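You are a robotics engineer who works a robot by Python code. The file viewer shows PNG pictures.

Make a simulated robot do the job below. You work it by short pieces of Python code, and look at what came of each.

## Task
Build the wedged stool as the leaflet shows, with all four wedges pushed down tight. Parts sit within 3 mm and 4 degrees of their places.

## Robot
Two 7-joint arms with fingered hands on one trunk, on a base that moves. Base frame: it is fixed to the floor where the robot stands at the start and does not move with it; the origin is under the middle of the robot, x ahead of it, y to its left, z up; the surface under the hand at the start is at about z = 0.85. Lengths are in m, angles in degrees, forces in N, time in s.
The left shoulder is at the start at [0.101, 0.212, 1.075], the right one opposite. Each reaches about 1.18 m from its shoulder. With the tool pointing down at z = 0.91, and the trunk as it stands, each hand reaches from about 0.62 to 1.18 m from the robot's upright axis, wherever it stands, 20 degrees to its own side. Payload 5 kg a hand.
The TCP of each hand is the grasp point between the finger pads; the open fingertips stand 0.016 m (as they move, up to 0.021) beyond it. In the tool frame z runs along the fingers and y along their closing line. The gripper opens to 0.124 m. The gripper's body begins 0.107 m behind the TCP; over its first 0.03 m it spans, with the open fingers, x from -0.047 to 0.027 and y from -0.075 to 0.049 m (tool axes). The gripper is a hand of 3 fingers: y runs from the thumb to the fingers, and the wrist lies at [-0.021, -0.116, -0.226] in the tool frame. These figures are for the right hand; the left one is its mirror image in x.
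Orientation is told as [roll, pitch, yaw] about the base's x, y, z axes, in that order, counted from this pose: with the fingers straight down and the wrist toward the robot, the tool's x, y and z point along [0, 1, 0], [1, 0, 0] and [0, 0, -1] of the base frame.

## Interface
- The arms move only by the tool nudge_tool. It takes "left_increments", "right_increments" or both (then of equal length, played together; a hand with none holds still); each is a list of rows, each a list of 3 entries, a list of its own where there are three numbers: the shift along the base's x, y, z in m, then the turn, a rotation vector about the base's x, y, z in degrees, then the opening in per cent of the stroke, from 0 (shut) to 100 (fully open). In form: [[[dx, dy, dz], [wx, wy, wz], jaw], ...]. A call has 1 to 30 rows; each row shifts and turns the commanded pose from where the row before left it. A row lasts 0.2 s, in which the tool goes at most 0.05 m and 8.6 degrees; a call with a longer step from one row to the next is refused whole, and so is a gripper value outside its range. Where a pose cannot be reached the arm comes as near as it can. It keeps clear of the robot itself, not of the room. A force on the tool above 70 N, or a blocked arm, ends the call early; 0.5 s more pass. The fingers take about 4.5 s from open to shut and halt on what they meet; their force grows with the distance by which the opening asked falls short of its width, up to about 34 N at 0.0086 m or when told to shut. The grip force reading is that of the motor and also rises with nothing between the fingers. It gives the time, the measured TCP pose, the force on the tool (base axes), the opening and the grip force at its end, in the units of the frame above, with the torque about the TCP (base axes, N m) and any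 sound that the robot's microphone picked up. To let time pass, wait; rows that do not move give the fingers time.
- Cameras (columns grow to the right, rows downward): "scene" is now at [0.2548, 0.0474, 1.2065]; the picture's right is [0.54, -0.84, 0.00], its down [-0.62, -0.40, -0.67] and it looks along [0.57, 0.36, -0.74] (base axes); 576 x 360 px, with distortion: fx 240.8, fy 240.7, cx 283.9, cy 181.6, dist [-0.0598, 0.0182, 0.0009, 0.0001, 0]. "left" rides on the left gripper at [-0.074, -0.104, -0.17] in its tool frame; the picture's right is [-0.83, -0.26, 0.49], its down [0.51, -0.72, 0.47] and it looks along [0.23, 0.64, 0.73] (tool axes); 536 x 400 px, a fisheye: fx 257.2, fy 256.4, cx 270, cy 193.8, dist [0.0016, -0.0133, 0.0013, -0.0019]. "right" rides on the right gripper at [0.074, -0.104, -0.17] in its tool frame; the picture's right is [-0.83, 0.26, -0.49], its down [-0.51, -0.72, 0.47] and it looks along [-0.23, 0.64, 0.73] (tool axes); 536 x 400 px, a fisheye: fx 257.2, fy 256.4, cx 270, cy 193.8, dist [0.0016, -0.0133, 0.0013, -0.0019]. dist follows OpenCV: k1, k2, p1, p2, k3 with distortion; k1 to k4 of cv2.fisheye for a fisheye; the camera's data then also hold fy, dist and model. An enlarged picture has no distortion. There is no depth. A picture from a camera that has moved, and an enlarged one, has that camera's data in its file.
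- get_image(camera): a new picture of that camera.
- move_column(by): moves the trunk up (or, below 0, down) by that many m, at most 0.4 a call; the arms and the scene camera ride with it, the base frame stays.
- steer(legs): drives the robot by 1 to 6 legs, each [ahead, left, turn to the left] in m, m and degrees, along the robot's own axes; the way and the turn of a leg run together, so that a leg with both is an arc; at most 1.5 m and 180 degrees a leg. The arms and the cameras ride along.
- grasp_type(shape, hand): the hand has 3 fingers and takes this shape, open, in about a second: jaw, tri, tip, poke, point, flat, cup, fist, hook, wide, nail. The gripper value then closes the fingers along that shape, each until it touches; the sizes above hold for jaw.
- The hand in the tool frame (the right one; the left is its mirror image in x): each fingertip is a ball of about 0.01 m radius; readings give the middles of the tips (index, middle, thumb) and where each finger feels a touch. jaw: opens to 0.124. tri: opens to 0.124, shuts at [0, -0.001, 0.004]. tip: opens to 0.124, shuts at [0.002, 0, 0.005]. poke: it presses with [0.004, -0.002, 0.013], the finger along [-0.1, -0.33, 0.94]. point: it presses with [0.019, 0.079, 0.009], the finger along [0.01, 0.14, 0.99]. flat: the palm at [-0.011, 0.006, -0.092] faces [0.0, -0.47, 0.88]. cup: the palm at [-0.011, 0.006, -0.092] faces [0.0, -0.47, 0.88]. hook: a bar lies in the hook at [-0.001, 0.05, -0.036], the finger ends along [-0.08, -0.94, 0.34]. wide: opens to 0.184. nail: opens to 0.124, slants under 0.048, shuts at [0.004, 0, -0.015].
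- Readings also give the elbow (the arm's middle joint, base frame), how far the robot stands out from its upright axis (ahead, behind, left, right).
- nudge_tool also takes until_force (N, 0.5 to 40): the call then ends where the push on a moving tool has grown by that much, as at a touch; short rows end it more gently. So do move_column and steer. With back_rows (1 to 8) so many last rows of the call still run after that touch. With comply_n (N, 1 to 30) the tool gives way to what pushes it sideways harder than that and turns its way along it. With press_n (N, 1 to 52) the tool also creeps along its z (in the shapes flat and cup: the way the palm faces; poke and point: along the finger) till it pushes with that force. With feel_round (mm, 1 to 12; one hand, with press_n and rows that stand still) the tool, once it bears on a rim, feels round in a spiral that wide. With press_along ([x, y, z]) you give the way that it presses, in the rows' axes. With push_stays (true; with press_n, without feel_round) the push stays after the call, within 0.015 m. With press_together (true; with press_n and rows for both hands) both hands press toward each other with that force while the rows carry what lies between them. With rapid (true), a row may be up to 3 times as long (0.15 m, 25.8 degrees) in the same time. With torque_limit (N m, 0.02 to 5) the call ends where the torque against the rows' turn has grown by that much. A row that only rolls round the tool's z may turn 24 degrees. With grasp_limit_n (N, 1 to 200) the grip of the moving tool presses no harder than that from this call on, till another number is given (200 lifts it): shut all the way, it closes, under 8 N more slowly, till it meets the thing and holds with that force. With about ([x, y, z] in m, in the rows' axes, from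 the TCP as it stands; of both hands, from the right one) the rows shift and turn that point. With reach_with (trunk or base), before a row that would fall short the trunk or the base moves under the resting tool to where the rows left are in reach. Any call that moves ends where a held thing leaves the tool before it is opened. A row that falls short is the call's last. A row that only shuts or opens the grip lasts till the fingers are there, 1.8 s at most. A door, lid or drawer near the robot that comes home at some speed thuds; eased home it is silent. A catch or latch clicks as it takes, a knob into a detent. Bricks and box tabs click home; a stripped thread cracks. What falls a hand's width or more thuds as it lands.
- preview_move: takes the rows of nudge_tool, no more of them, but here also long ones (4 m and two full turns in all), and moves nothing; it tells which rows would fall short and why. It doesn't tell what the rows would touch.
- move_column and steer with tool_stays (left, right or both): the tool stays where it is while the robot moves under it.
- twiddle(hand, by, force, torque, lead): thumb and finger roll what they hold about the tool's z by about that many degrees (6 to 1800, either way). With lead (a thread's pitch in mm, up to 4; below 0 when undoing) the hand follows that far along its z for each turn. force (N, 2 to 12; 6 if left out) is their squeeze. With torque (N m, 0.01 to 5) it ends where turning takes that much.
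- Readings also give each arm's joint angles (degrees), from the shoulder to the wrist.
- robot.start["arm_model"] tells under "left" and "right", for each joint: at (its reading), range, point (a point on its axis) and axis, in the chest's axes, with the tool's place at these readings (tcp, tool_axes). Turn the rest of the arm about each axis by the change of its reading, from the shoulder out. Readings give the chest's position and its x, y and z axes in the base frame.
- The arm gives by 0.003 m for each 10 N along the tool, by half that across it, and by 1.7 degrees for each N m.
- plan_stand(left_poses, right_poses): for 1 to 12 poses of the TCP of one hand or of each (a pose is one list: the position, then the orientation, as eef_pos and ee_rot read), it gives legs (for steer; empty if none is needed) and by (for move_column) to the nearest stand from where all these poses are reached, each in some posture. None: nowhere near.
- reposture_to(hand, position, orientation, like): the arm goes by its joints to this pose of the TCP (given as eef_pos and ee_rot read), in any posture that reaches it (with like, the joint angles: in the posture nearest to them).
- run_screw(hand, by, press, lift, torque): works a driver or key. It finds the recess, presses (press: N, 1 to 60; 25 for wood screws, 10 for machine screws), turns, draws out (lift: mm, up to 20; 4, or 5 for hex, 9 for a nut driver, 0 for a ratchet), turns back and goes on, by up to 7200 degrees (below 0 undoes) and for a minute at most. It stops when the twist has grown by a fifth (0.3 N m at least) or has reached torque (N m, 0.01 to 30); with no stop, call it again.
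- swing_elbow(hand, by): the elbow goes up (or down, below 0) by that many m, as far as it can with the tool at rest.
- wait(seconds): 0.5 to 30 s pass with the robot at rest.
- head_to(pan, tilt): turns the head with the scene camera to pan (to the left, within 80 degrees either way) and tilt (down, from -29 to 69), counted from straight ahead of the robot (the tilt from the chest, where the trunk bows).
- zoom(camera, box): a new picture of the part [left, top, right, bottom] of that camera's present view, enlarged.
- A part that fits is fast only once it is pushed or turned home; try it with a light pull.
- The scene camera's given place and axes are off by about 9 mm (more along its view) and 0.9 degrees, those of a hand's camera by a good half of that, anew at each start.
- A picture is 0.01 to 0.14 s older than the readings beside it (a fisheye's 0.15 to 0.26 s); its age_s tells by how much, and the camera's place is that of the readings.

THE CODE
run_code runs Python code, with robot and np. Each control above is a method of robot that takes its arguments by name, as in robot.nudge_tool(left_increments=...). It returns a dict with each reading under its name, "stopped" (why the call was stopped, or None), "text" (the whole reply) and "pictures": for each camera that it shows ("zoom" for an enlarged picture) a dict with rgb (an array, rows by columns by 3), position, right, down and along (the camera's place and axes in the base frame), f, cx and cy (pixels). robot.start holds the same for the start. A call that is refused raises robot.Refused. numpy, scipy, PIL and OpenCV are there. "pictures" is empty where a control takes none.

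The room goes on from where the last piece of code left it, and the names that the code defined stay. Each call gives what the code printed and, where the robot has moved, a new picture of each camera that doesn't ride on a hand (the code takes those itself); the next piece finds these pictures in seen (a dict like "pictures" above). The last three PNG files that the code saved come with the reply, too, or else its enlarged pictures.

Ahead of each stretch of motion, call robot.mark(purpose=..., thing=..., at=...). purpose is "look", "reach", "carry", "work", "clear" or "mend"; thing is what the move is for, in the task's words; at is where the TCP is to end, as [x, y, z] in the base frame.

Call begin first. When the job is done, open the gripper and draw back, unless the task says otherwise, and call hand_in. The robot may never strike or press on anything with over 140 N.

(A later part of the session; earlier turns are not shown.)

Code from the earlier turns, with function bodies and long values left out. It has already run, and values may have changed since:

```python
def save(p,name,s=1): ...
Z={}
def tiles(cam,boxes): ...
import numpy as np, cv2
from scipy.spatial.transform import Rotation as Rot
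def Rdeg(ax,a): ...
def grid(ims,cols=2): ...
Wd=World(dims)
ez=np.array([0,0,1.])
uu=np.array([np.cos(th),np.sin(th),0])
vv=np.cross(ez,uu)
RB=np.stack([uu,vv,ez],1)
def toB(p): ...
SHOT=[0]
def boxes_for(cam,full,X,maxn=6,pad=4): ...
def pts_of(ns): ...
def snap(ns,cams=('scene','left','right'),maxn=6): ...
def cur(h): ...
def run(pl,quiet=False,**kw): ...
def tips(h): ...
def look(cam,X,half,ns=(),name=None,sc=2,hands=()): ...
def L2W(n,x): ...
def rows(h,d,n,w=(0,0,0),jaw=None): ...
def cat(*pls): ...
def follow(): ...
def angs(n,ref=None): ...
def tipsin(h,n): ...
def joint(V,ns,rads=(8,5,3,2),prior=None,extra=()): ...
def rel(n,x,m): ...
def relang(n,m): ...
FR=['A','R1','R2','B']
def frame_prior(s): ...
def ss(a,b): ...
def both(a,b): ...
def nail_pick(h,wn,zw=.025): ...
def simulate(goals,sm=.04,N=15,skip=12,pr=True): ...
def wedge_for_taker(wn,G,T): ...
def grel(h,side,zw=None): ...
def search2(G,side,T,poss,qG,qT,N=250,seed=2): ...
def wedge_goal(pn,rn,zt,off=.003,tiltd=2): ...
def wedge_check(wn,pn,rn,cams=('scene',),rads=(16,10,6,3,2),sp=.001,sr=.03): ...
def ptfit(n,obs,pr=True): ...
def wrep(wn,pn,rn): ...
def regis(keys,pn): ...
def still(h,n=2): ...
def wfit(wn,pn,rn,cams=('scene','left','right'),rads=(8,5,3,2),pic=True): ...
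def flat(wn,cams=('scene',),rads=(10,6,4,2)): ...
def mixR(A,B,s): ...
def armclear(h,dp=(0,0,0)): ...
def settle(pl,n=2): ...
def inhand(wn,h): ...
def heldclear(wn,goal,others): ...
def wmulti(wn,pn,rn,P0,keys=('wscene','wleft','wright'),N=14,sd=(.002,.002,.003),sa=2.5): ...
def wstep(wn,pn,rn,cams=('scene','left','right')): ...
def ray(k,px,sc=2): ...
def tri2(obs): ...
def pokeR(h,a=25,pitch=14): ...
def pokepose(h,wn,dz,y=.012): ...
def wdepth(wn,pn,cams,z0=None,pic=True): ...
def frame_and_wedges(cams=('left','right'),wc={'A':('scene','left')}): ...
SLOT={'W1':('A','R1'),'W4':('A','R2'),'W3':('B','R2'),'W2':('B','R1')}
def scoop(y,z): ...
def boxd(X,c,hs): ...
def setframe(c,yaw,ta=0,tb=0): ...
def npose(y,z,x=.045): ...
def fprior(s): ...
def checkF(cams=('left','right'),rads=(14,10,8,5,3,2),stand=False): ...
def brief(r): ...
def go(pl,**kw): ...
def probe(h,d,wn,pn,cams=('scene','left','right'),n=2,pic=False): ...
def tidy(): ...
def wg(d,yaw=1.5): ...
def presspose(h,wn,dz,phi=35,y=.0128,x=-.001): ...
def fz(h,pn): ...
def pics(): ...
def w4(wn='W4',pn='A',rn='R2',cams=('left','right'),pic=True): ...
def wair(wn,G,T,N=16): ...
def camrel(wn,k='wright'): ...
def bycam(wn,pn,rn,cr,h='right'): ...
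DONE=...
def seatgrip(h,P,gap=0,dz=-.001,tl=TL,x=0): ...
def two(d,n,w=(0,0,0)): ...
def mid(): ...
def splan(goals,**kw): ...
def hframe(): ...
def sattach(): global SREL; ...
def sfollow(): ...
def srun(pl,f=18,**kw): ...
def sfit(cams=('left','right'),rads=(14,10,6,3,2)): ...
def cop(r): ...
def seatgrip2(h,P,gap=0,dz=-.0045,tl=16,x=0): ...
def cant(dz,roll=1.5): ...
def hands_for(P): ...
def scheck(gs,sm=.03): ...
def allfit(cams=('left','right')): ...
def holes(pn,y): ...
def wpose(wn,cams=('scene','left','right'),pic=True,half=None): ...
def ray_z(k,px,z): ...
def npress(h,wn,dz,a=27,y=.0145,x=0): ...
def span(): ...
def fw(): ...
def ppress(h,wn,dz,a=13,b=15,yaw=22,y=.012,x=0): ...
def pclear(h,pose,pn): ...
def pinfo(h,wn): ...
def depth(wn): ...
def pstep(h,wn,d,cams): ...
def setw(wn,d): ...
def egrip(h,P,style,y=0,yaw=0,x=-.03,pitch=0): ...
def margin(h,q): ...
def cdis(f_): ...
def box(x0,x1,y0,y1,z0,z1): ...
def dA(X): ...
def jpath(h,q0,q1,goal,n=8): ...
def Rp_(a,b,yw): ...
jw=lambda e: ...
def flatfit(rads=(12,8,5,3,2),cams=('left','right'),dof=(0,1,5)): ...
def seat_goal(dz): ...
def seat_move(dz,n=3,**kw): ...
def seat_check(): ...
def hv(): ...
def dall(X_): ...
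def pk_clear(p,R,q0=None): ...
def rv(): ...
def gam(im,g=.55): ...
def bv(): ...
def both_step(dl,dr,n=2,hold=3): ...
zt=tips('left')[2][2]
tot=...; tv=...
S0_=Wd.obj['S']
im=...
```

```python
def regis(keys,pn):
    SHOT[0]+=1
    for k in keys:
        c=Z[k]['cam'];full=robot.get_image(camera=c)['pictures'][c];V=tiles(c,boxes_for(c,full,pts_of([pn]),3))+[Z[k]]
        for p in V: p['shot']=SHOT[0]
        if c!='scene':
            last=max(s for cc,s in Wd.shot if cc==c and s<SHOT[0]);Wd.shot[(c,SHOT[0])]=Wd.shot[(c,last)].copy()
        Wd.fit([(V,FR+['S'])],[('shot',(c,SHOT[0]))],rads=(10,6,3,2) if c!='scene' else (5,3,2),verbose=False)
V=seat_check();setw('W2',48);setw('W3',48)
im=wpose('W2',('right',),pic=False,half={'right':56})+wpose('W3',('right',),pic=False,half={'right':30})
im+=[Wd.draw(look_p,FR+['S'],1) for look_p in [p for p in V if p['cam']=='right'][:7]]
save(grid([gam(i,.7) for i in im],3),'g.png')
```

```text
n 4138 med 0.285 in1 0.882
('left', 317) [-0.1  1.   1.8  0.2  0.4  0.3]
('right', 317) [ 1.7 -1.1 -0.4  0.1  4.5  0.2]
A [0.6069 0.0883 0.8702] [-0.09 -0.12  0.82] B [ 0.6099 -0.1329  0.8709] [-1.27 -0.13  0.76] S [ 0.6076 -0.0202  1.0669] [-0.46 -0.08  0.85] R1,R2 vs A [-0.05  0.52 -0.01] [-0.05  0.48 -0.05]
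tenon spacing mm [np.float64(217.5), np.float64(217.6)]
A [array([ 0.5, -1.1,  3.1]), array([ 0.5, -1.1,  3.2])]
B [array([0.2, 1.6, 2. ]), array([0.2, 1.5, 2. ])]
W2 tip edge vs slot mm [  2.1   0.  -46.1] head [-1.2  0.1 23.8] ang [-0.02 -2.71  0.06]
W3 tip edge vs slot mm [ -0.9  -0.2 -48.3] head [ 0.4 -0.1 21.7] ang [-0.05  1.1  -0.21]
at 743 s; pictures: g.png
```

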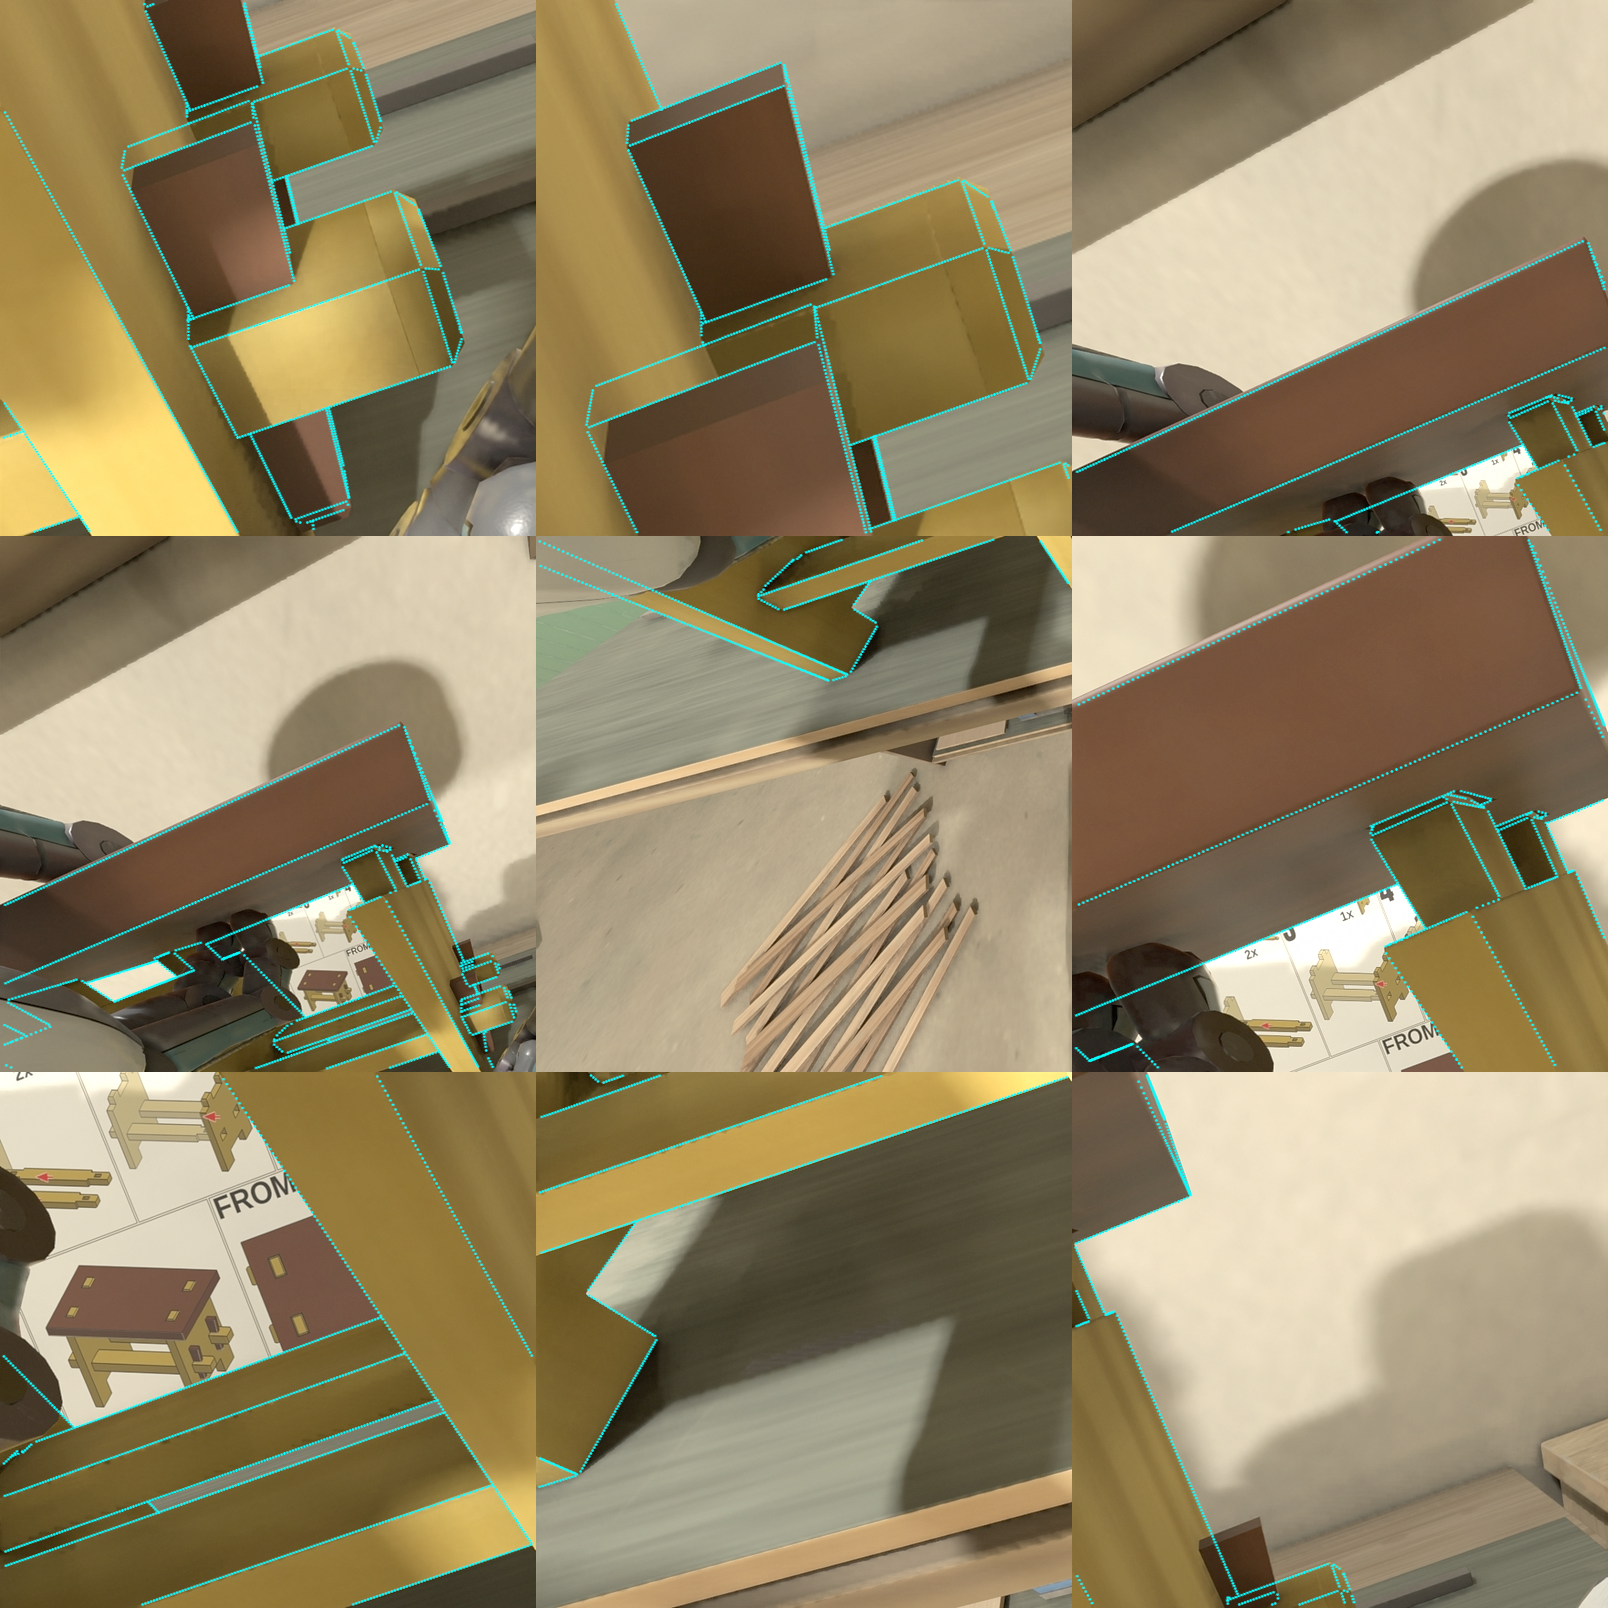

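```python
setw('W2',48.6)
for dl,dr in ((ez*.001-vv*.002,-vv*.006-uu*.003),(-vv*.003,0*vv),(-vv*.003,0*vv)):
    r=both_step(dl,dr);tot-=dl[2];tv+=dr@vv;print('   ',r['left_fingertips'])
    if zt-tips('left')[2][2]>.003 or toB(r['left_mean force'])[1]<12: break
S0_=Wd.obj['S'];Wd.obj['S']=(S0_[0],np.r_[S0_[1][:2],tips('left')[2][2]-.016])
V=seat_check();bv()
```

```text
[ 0.5773 -0.024   1.0619] [-0.7 13.9 25.6] [ 0.5414 -0.1506  0.8891] [ -2.1 -15.3   0.7] [] None
   tips [ 0.5821 -0.018   1.083 ] [ 0.5447 -0.1462  0.8897] 34.1 [0.0038, 0.0012, 0.0038]
    [[-0.0081, 0.0119, 0.0016], [0.0153, 0.0127, 0.0013], [-0.0063, -0.021, 0.0049]]
[ 0.5766 -0.0252  1.0614] [-1.6 15.9 25.7] [ 0.5416 -0.151   0.8895] [ -1.  -14.7   0.3] [] None
   tips [ 0.5804 -0.0181  1.0821] [ 0.5449 -0.1466  0.8901] 34.3 [0.0038, 0.0012, 0.0038]
    [[-0.0081, 0.0119, 0.0016], [0.0153, 0.0127, 0.0013], [-0.0074, -0.0206, 0.004]]
[ 0.5759 -0.0286  1.0624] [-1.2 18.3 24.4] [ 0.5431 -0.1522  0.8899] [ -0.3 -15.4   0.4] [] None
   tips [ 0.581  -0.0211  1.0832] [ 0.5464 -0.1478  0.8905] 34.2 [0.0038, 0.0012, 0.0038]
    [[-0.0087, 0.0094, 0.002], [0.0153, 0.0127, 0.0013], [-0.0078, -0.0207, 0.0052]]
n 3808 med 0.316 in1 0.882
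('left', 320) [-0.9  1.6  2.8  1.4  2.3  2. ]
('right', 320) [ 0.6 -1.5 -1.4  1.8  2.5 -0.2]
A [0.6081 0.0891 0.8702] [ 0.12 -0.29  0.74] B [ 0.6108 -0.1324  0.8707] [-1.2  -0.18  0.72] S [ 0.6092 -0.0198  1.0658] [-0.33 -0.11  0.88] R1,R2 vs A [-0.25  0.58  0.  ] [-0.19  0.65 -0.06]
tenon spacing mm [np.float64(217.4), np.float64(217.4)]
A [array([-0.4, -1.3,  3.8]), array([-0.4, -1.5,  4.1])]
B [array([-0.6,  1.5,  3.1]), array([-0.6,  1.3,  3.2])]
at 747 s; pictures: scene, g.png
```

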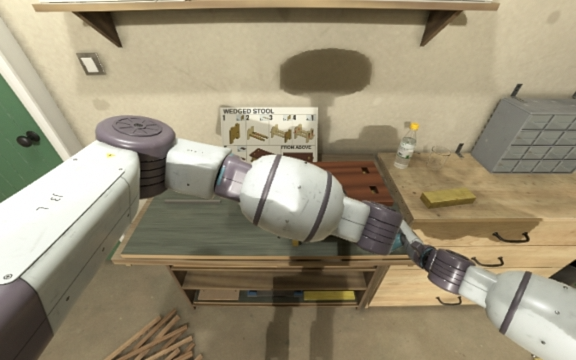

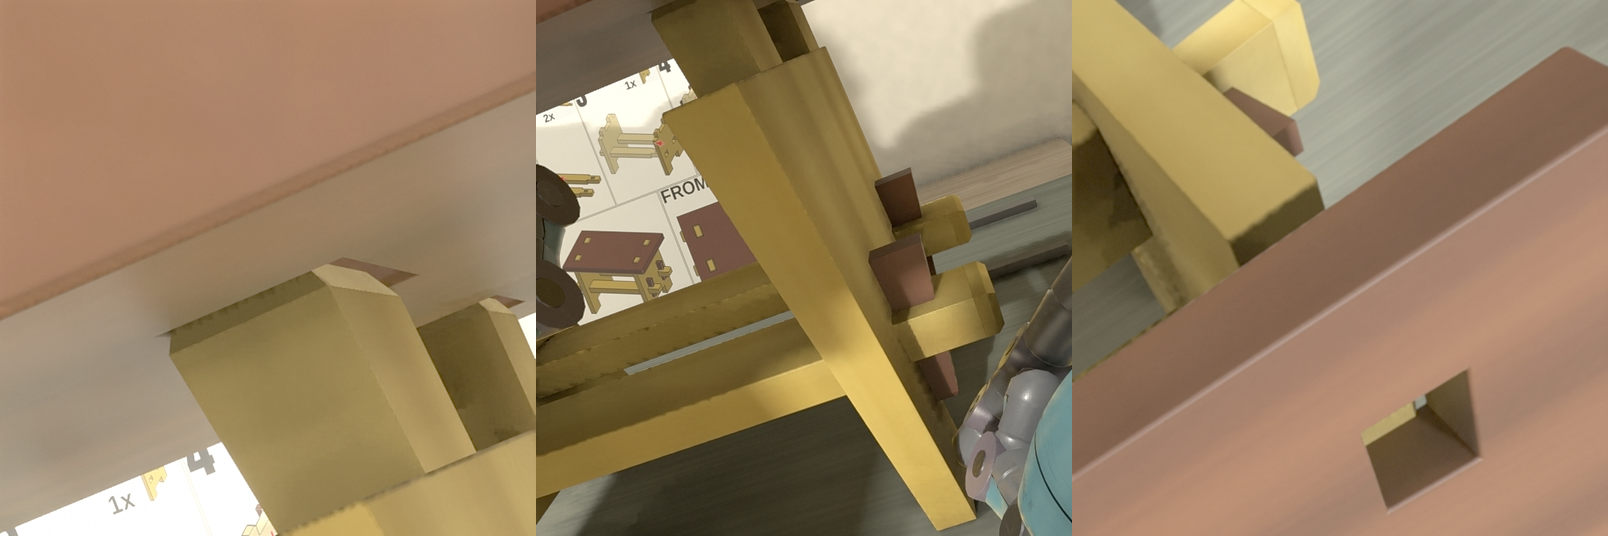

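```python
robot.mark(purpose='mend',thing='seat',at=L2W('S',[0,-.1,.015]).tolist())
r=both_step(vv*.0115+ez*.007,-vv*.022-uu*.003,n=3,hold=0) if False else go(settle({**cat(rows('left',vv*.0115+ez*.006,3),rows('left',ez*.0135,2)),**cat(rows('right',-vv*.013-uu*.002,3),rows('right',-vv*.015+ez*.006-uu*.003,2))},2),quiet=True)
brief(r);print(r['left_fingertips']);V=seat_check();bv()
```

```text
[ 0.5755 -0.0231  1.0701] [ 0.3 -0.2 -5.4] [ 0.5365 -0.1732  0.8949] [0.2 0.3 0.2] [] None
[[-0.0076, 0.0162, 0.0026], [0.0145, 0.0171, 0.002], [-0.0054, -0.0156, 0.0047]]
n 4207 med 0.306 in1 0.904
('left', 321) [-0.4  1.2  1.3  0.1 -0.1  0.9]
('right', 321) [ 1.2 -1.8 -0.2 -0.3  2.5  2.1]
A [0.6071 0.0887 0.8702] [ 0.13 -0.1   0.72] B [ 0.6097 -0.1325  0.8703] [-0.91 -0.13  0.66] S [ 0.6084 -0.0175  1.069 ] [-0.1   0.01  2.02] R1,R2 vs A [-0.13  0.52 -0.02] [-0.2   0.02 -0.1 ]
tenon spacing mm [np.float64(217.9), np.float64(217.9)]
A [array([ 2.1, -3.2,  0.3]), array([ 2.1, -5.2,  0.5])]
B [array([-3.1, -0.8,  0. ]), array([-3.1, -2.9,  0.2])]
at 749 s; pictures: scene, g.png
```

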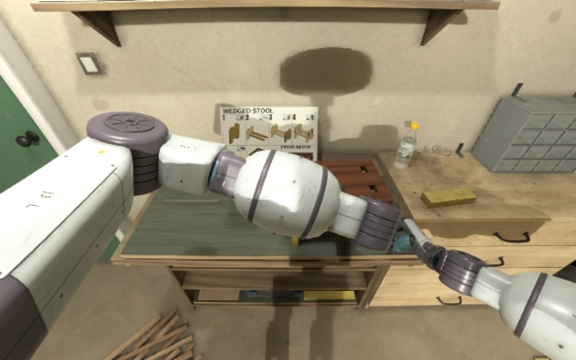

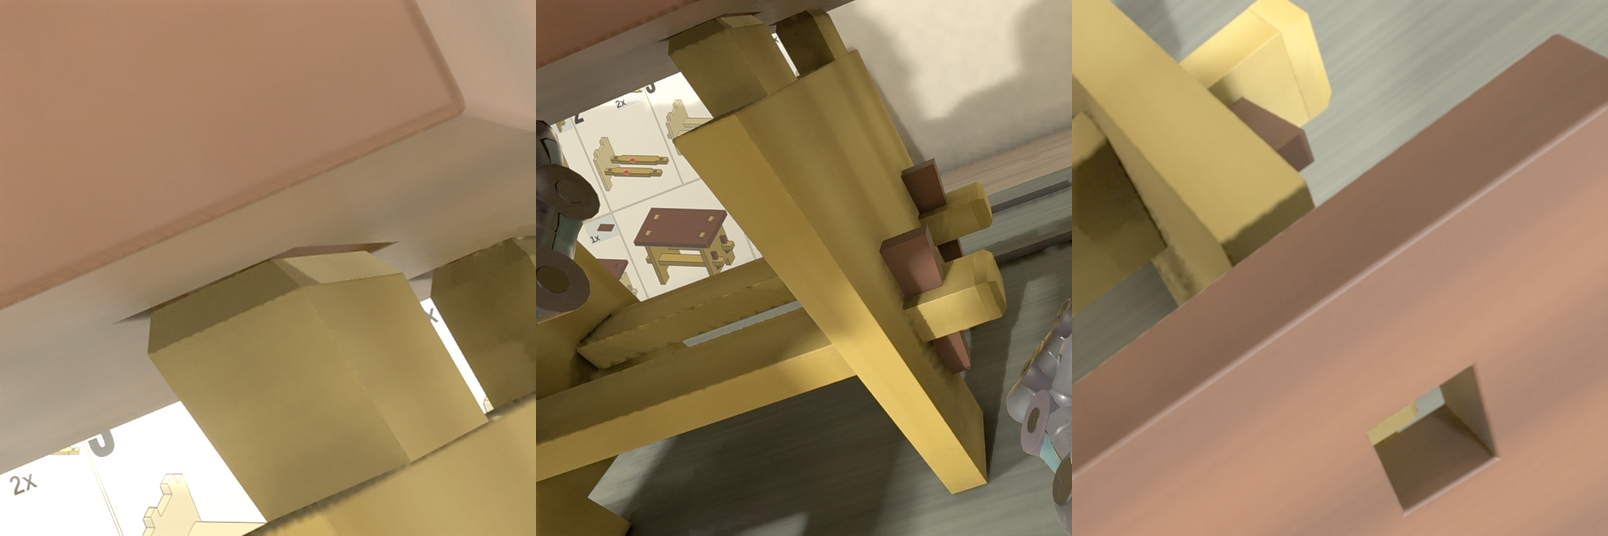

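```python
r=seat_move(.0012,n=2);V=seat_check()
e=np.array([rel(pn,[x*(1 if pn=='A' else -1),0,.19],'S')-[x,y,-.009] for pn,y in (('A',.11),('B',-.11)) for x in (-.045,.045)]);print(np.round(e.mean(0)*1000,1))
if abs(e.mean(0)[1])<.0016 and abs(e[:,0]).max()<.002:
    r=seat_move(-.0045,n=3);Wd.obj['S']=seat_goal(-.003);V=seat_check()
bv()
```

```text
[ 0.576  -0.0239  1.0698] [-0.5  0.3 -4.8] [ 0.5367 -0.1737  0.8928] [-0.  -0.2  0.2] [] None
M [0.14 0.07 0.05]
n 4134 med 0.327 in1 0.867
('left', 322) [-1.   1.4  1.9  3.   1.   1.6]
('right', 322) [ 1.9 -0.3 -0.4 -0.4  2.4  5. ]
A [0.6063 0.0889 0.8702] [ 0.47 -0.03  0.6 ] B [ 0.6089 -0.132   0.8693] [-0.4  -0.04  0.58] S [ 0.6079 -0.02    1.0677] [0.38 0.45 1.82] R1,R2 vs A [-0.26  0.5   0.05] [-0.32  0.13 -0.03]
tenon spacing mm [np.float64(218.1), np.float64(218.2)]
A [array([ 1.8, -1.8,  0.4]), array([ 1.8, -3.7,  1.1])]
B [array([-2.6,  0.2,  0.9]), array([-2.6, -1.7,  1.7])]
[-0.4 -1.8  1. ]
at 751 s; pictures: scene, g.png
```

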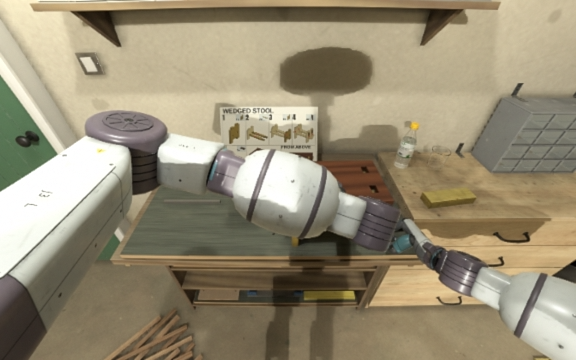

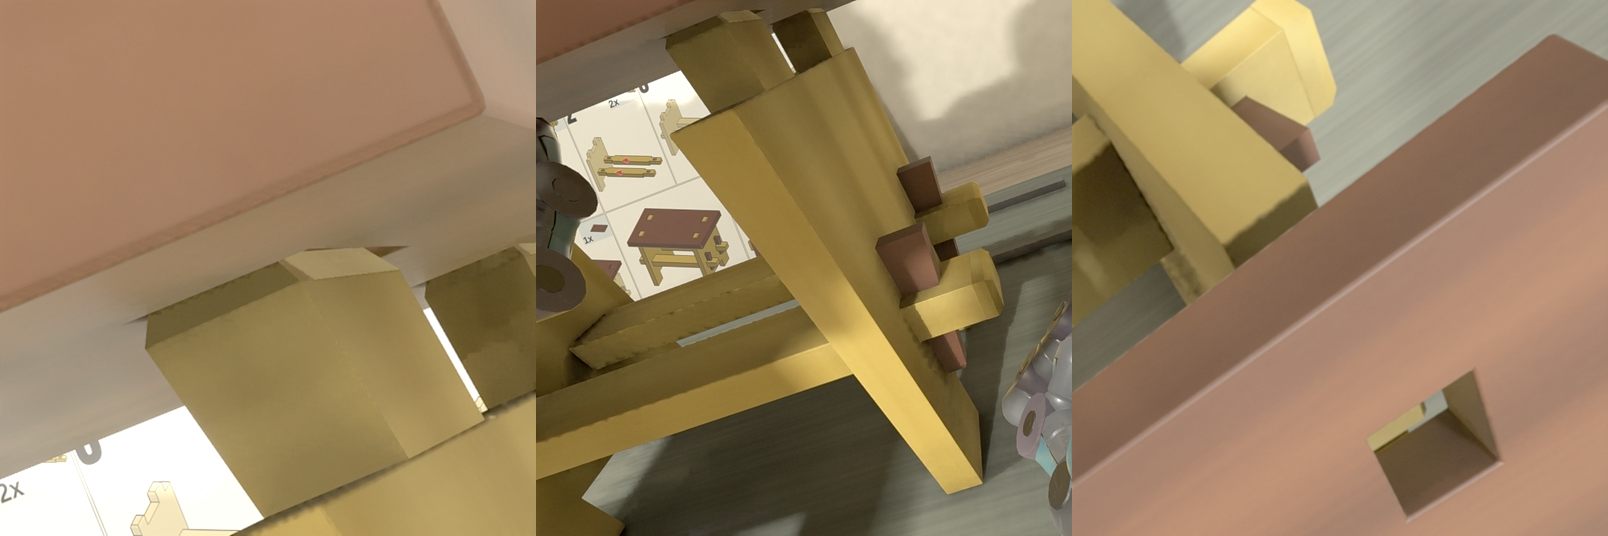

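```python
def fprior(s):
    o=[frame_prior(s),[(s.obj['A'][1][2]-.8702)/.00003,(s.obj['B'][1][2]-.8702)/.00003]]
    for n in ('R1','R2'): o.append([(rel(n,[0,.1007,0],'A')[1]+.009)/.0001])
    return np.concatenate(o)
def herr(): return np.array([rel(pn,[x*(1 if pn=='A' else -1),0,.19],'S')-[x,y,-.009] for pn,y in (('A',.11),('B',-.11)) for x in (-.045,.045)])
V=seat_check()
r=seat_move(.0015,n=2);V=seat_check();print(np.round(herr().mean(0)*1000,1));bv()
```

```text
n 4183 med 0.341 in1 0.869
('left', 323) [-1.1  1.4  1.4  1.4  0.7 -1.5]
('right', 323) [ 2.2 -0.8 -0.9  2.2  2.6  0.9]
A [0.6063 0.0882 0.8702] [ 0.25 -0.09  0.68] B [ 0.6092 -0.1328  0.8702] [-0.64 -0.14  0.64] S [ 0.6074 -0.02    1.0684] [0.21 0.47 1.91] R1,R2 vs A [-0.23  0.38  0.12] [-0.31 -0.01  0.01]
tenon spacing mm [np.float64(218.1), np.float64(218.2)]
A [array([ 2.2, -1.7, -0. ]), array([ 2.2, -3.7,  0.8])]
B [array([-2.3,  0.4,  0.7]), array([-2.4, -1.6,  1.7])]
[ 0.5761 -0.0247  1.0732] [ 0.2 -0.8 -5.5] [ 0.5367 -0.174   0.8924] [ 0.2  0.1 -0. ] [] None
M [-0.05  0.19  0.01]
n 4299 med 0.387 in1 0.849
('left', 324) [-0.8  2.3  2.   0.5  2.   0.6]
('right', 324) [ 2.1 -1.1 -0.2  0.7  2.1  2.4]
A [0.6083 0.088  0.8702] [-0.29 -0.04  0.59] B [ 0.6107 -0.132   0.8702] [-0.59 -0.26  0.53] S [ 0.6092 -0.0198  1.0708] [-5.75  2.88  0.38] R1,R2 vs A [ 0.25  0.35 -0.08] [ 0.19  0.06 -0.13]
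tenon spacing mm [np.float64(219.0), np.float64(219.1)]
A [array([ 0. , -0.7,  7. ]), array([-0.1, -0.6, 11.7])]
B [array([  0.8,   1.5, -15. ]), array([  0.7,   1.4, -10. ])]
[ 0.3  0.4 -1.6]
at 759 s; pictures: scene, g.png
```

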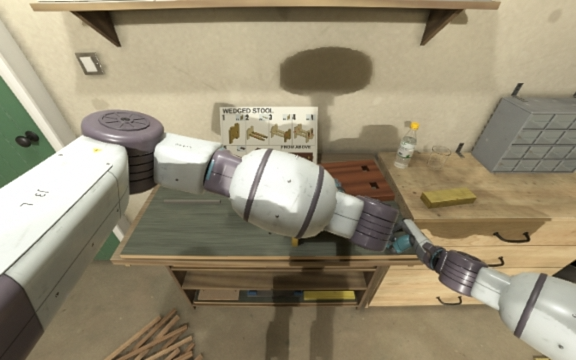

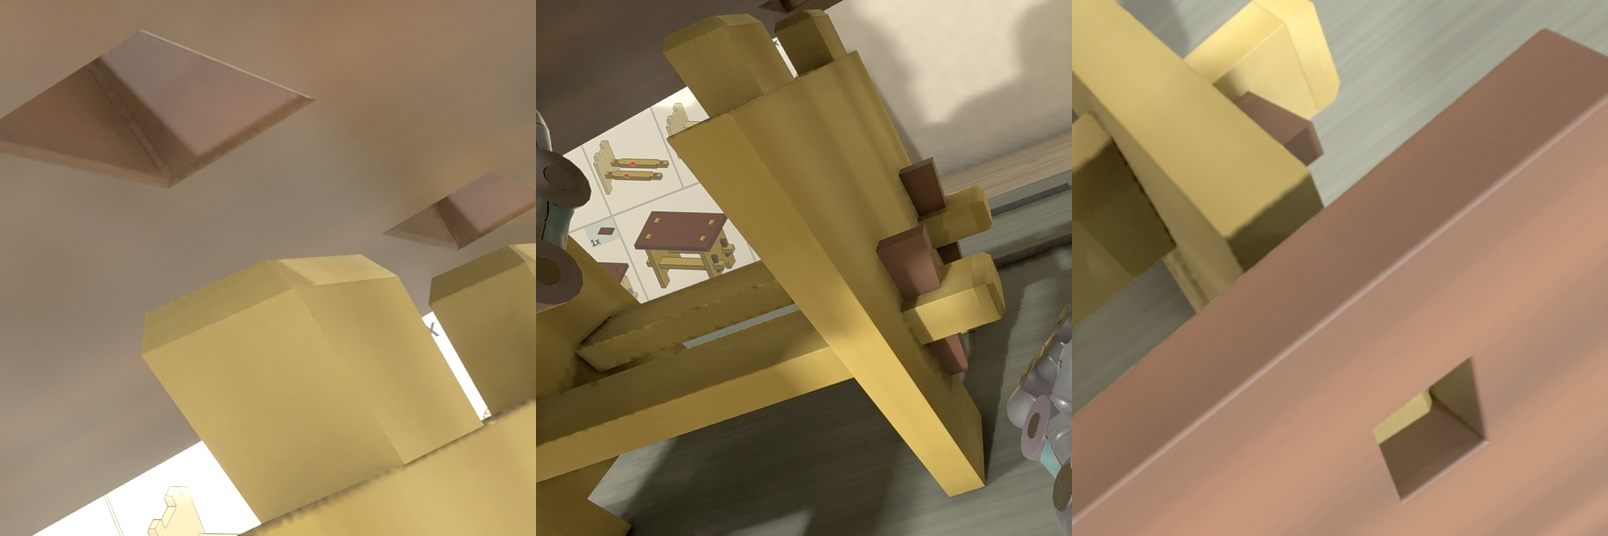

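```python
robot.mark(purpose='work',thing='seat',at=(cur('left')[0]-ez*.022).tolist())
r=run(settle(rows('left',-ez*.011+vv*.0012,5,w=uu*4-vv*2),2),quiet=True);follow();brief(r);print('M',np.round(toB(r['left_moment']),2),r['left_fingertips'])
bv()
```

```text
[ 0.5756 -0.0257  1.063 ] [ 1.3 -1.9 -2.3] [ 0.5353 -0.1752  0.8918] [ 0.1 -0.1  0.1] [] None
M [-0.25  0.   -0.04] [[-0.0135, 0.0152, 0.0025], [0.0144, 0.0127, 0.0008], [-0.0102, -0.0166, 0.0045]]
at 761 s; pictures: scene, g.png
```

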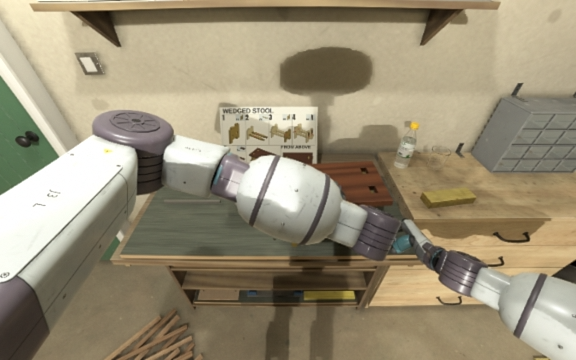

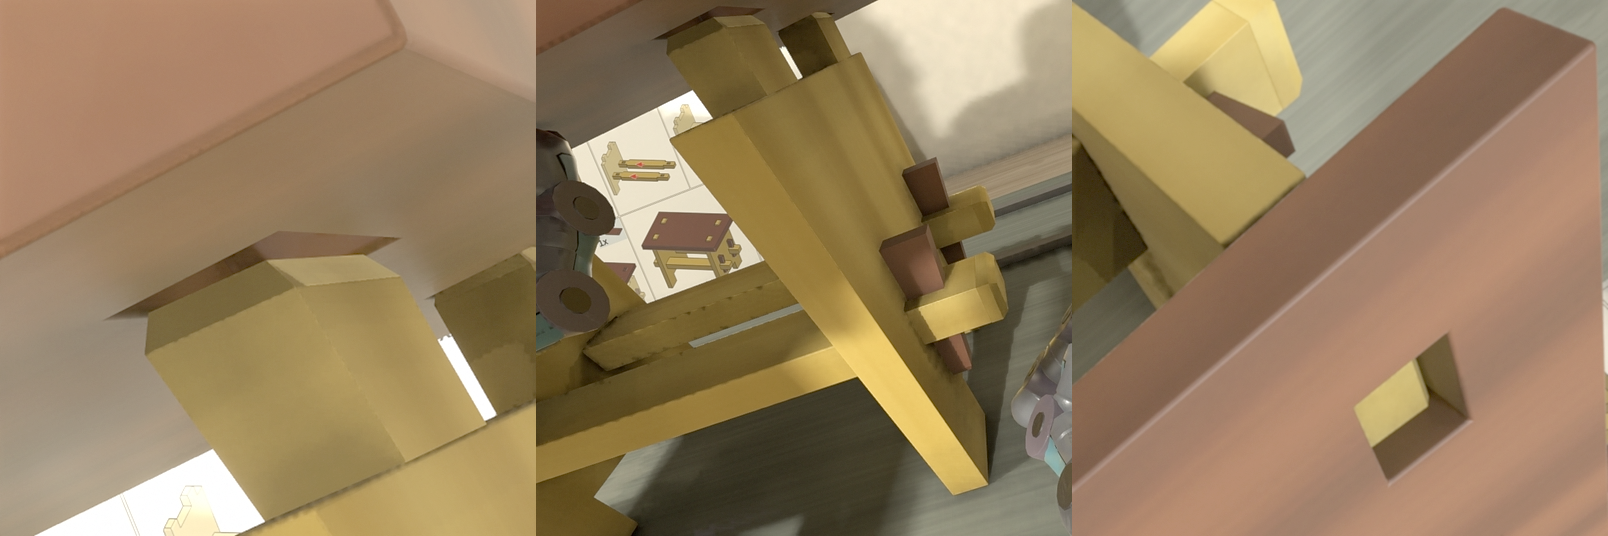

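```python
Rg,tg=seat_goal(-.009);Wd.obj['S']=(Rdeg(uu,-4.2)@Rdeg(vv,2)@Rg,tg)
V=seat_check();hv()
```

```text
n 4316 med 0.302 in1 0.882
('left', 325) [-1.7  1.9  1.9  1.5  3.3  1.7]
('right', 325) [ 2.5 -0.8 -1.5  0.7  1.4  1.7]
A [0.6073 0.0873 0.8702] [-0.33 -0.1   0.32] B [ 0.609  -0.133   0.8702] [-0.83 -0.19  0.3 ] S [ 0.6079 -0.0206  1.063 ] [-2.74  1.53  0.42] R1,R2 vs A [0.35 0.5  0.02] [0.28 0.31 0.02]
tenon spacing mm [np.float64(218.7), np.float64(218.8)]
A [array([-0.1, -0.9, 10.1]), array([-0.2, -1.1, 12.7])]
B [array([-0.2,  0.7, -0.4]), array([-0.2,  0.5,  2.3])]
at 761 s; pictures: g.png
```

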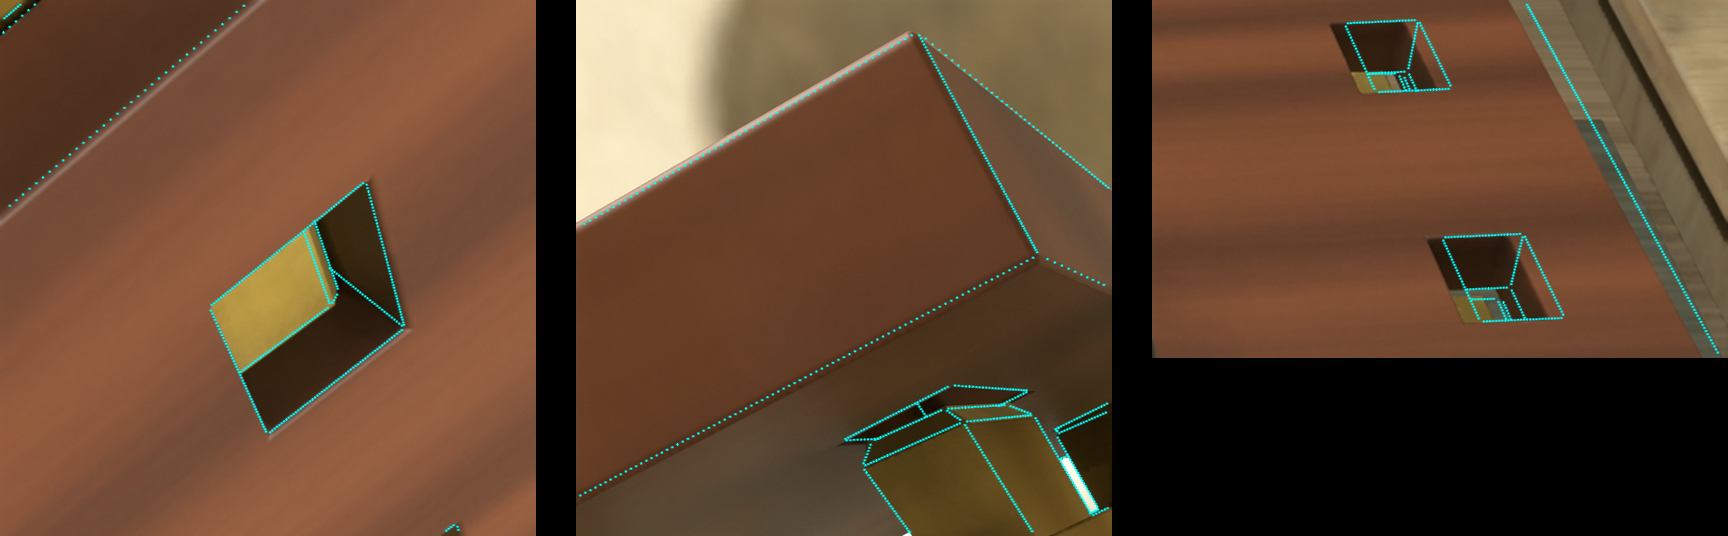

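```python
r=run(settle(rows('left',-ez*.008+vv*.0003,4,w=-vv*1),2),quiet=True);follow();brief(r);print('M',np.round(toB(r['left_moment']),2),r['left_fingertips'])
bv()
```

```text
[ 0.5757 -0.0225  1.0568] [0.5 2.8 4. ] [ 0.5355 -0.1734  0.8927] [0.1 0.3 0.1] [] None
M [ 0.06 -0.09  0.07] [[-0.0028, 0.0139, 0.0023], [0.0153, 0.0111, -0.0002], [-0.0077, -0.0175, 0.0049]]
at 763 s; pictures: scene, g.png
```

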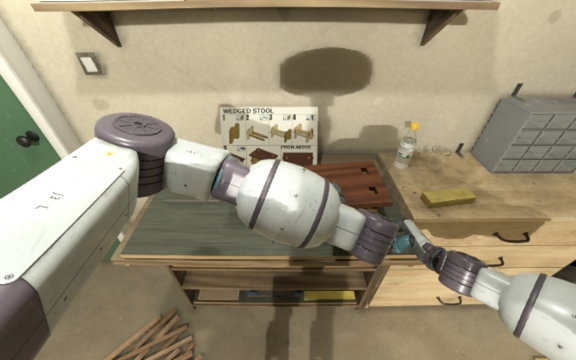

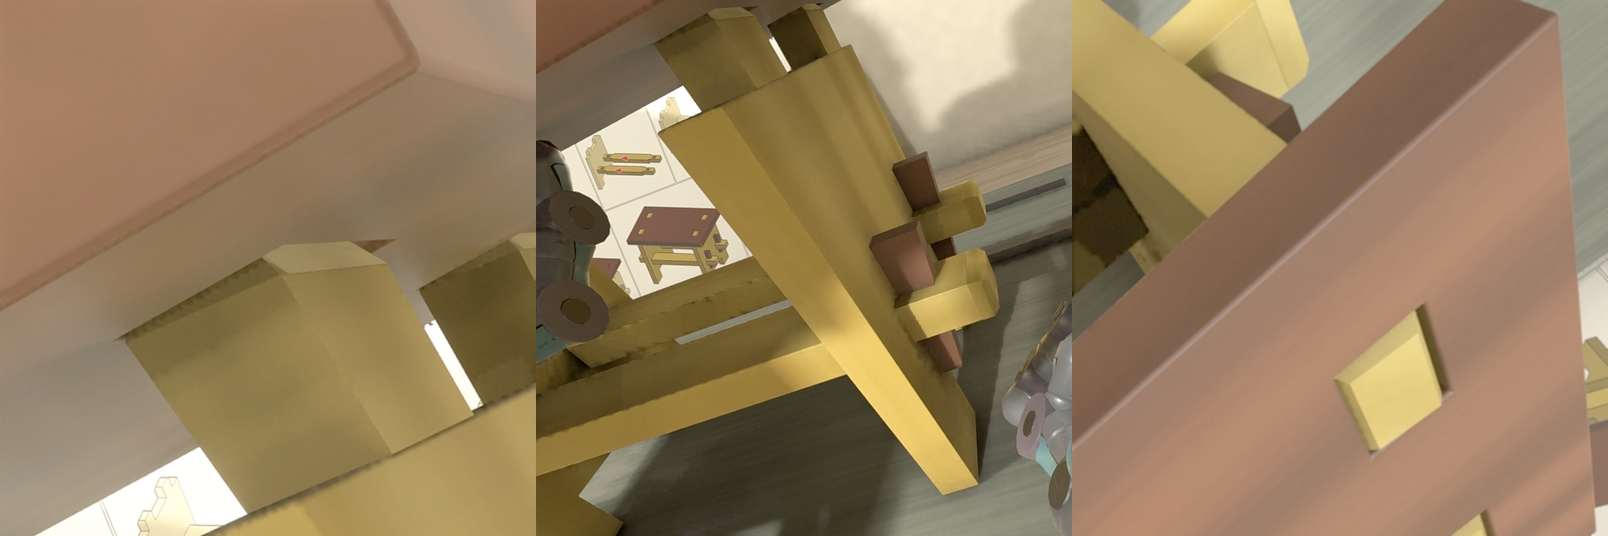

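```python
def allfit2(cams=('left','right')):
    ns=FR+['S'];V=snap(ns,('scene',),maxn=9);SHOT[0]-=1;V+=snap(ns,cams,maxn=9)
    for c in cams:
        Vc=[p for p in V if p['cam']==c];Wd.fit([(Vc,ns)],[('shot',(c,SHOT[0]))],rads=(24,18,12,6,4),verbose=False)
    old={w:(Wd.obj[SLOT[w][0]][0].T@Wd.obj[w][0],rel(w,[0,0,0],SLOT[w][0])) for w in DONE}
    joint(V,ns,rads=(20,14,10,8,6,4,3,2),prior=fprior)
    for w,(R,t) in old.items(): Wd.obj[w]=(Wd.obj[SLOT[w][0]][0]@R,L2W(SLOT[w][0],t))
    print('A',toB(Wd.obj['A'][1]),angs('A'),'B',toB(Wd.obj['B'][1]),np.round(np.degrees(Rot.from_matrix(RB.T@Wd.obj['B'][0]@Rdeg(ez,180)).as_rotvec()),2),'S',toB(Wd.obj['S'][1]),angs('S'),'R1,R2 vs A',relang('R1','A'),relang('R2','A'))
    span();holes('A',.11);holes('B',-.11);return V
Rg,tg=seat_goal(-.011);Wd.obj['S']=(Rdeg(uu,-4.2)@Rg,tg)
V=allfit2()
im=[look('left',L2W('S',[-.045,.11,0]),36,FR+['S'],sc=1),gam(look('right',L2W('B',[.06,-.004,.187]),14,(),sc=1)),look('scene',L2W('S',[0,-.11,0]),24,FR+['S'],sc=1)]+[Wd.draw(p,FR+['S'],1) for p in V if p['cam']=='scene'][:6]
save(grid(im,3),'g.png')
```

```text
n 4181 med 0.316 in1 0.875
('left', 326) [-1.9  2.4  1.8 -1.6 -2.4  1.9]
('right', 326) [ 3.6 -0.9 -0.3 -1.2  4.9  2.4]
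A [0.6075 0.087  0.8702] [-0.31 -0.13  0.1 ] B [ 0.6082 -0.1332  0.8702] [-0.67 -0.03  0.07] S [ 0.6077 -0.0214  1.0584] [-4.62  0.02  0.24] R1,R2 vs A [0.36 0.61 0.03] [0.28 0.48 0.04]
tenon spacing mm [np.float64(219.0), np.float64(219.1)]
A [array([-0.1, -1. , 19.5]), array([-0.1, -1.2, 19.7])]
B [array([-0.1,  0.7,  2. ]), array([-0.1,  0.4,  2. ])]
at 763 s; pictures: g.png
```

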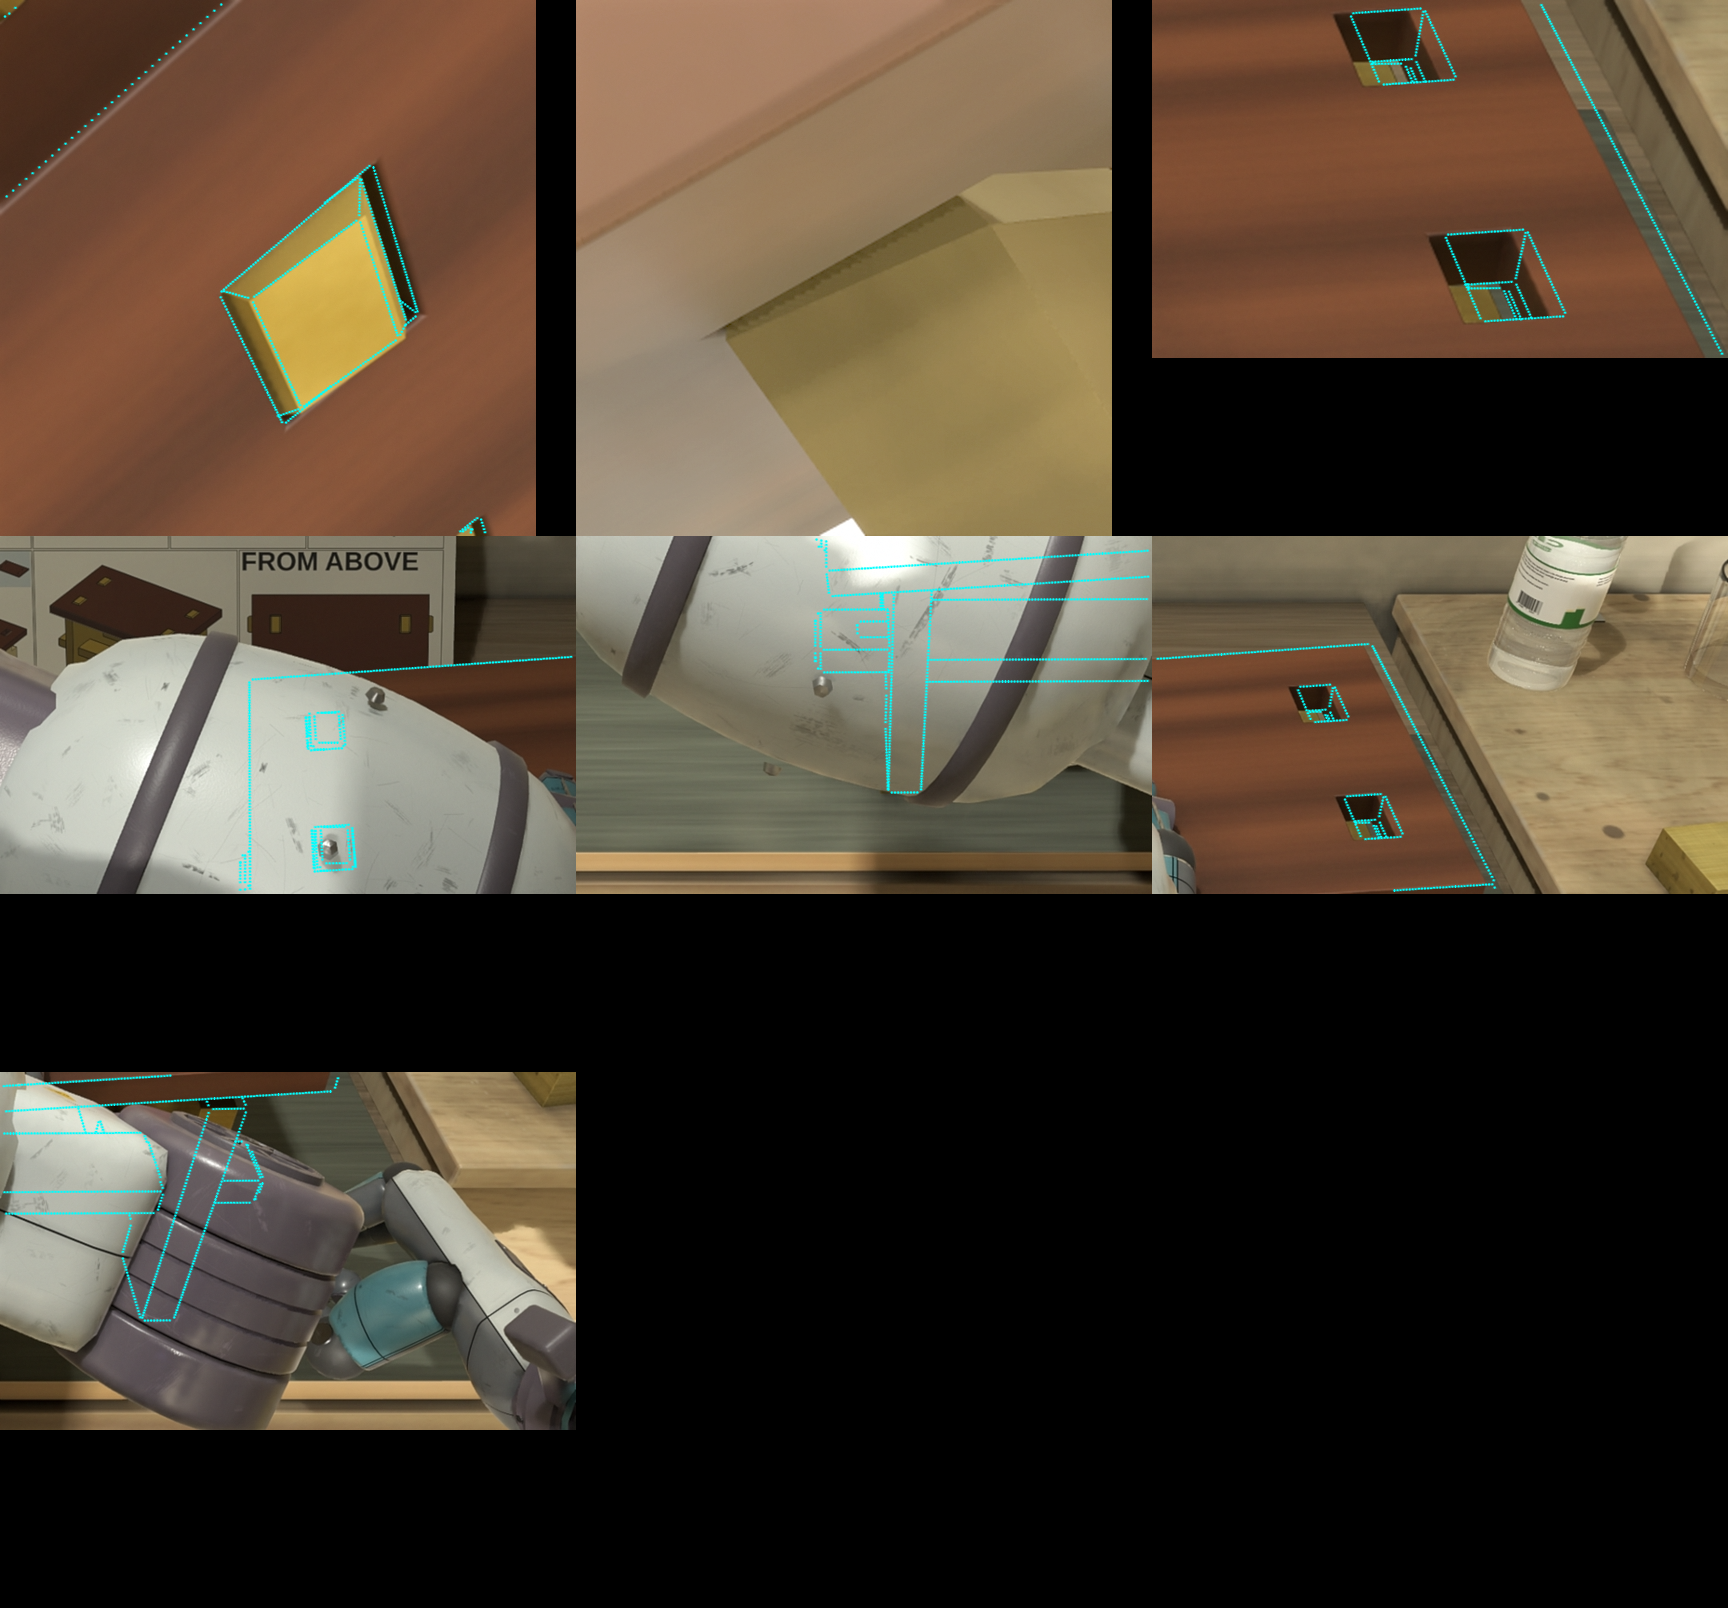

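```python
r=run(settle(cat(rows('left',vv*.003+ez*.001,2),rows('left',-ez*.009+vv*.001,3)),2),quiet=True);brief(r);print('M',np.round(toB(r['left_moment']),2),r['left_fingertips'],np.round(tips('left')[2]@RB,4))
bv()
```

```text
[ 0.5741 -0.0185  1.0468] [-0.4  0.1 -1.1] [ 0.5346 -0.1738  0.8937] [0.3 0.2 0. ] [] None
M [ 0.18  0.   -0.02] [[-0.0051, 0.014, 0.0022], [0.0151, 0.0132, 0.0009], [-0.0049, -0.0178, 0.0039]] [ 0.5773 -0.0154  1.0651]
at 765 s; pictures: scene, g.png
```

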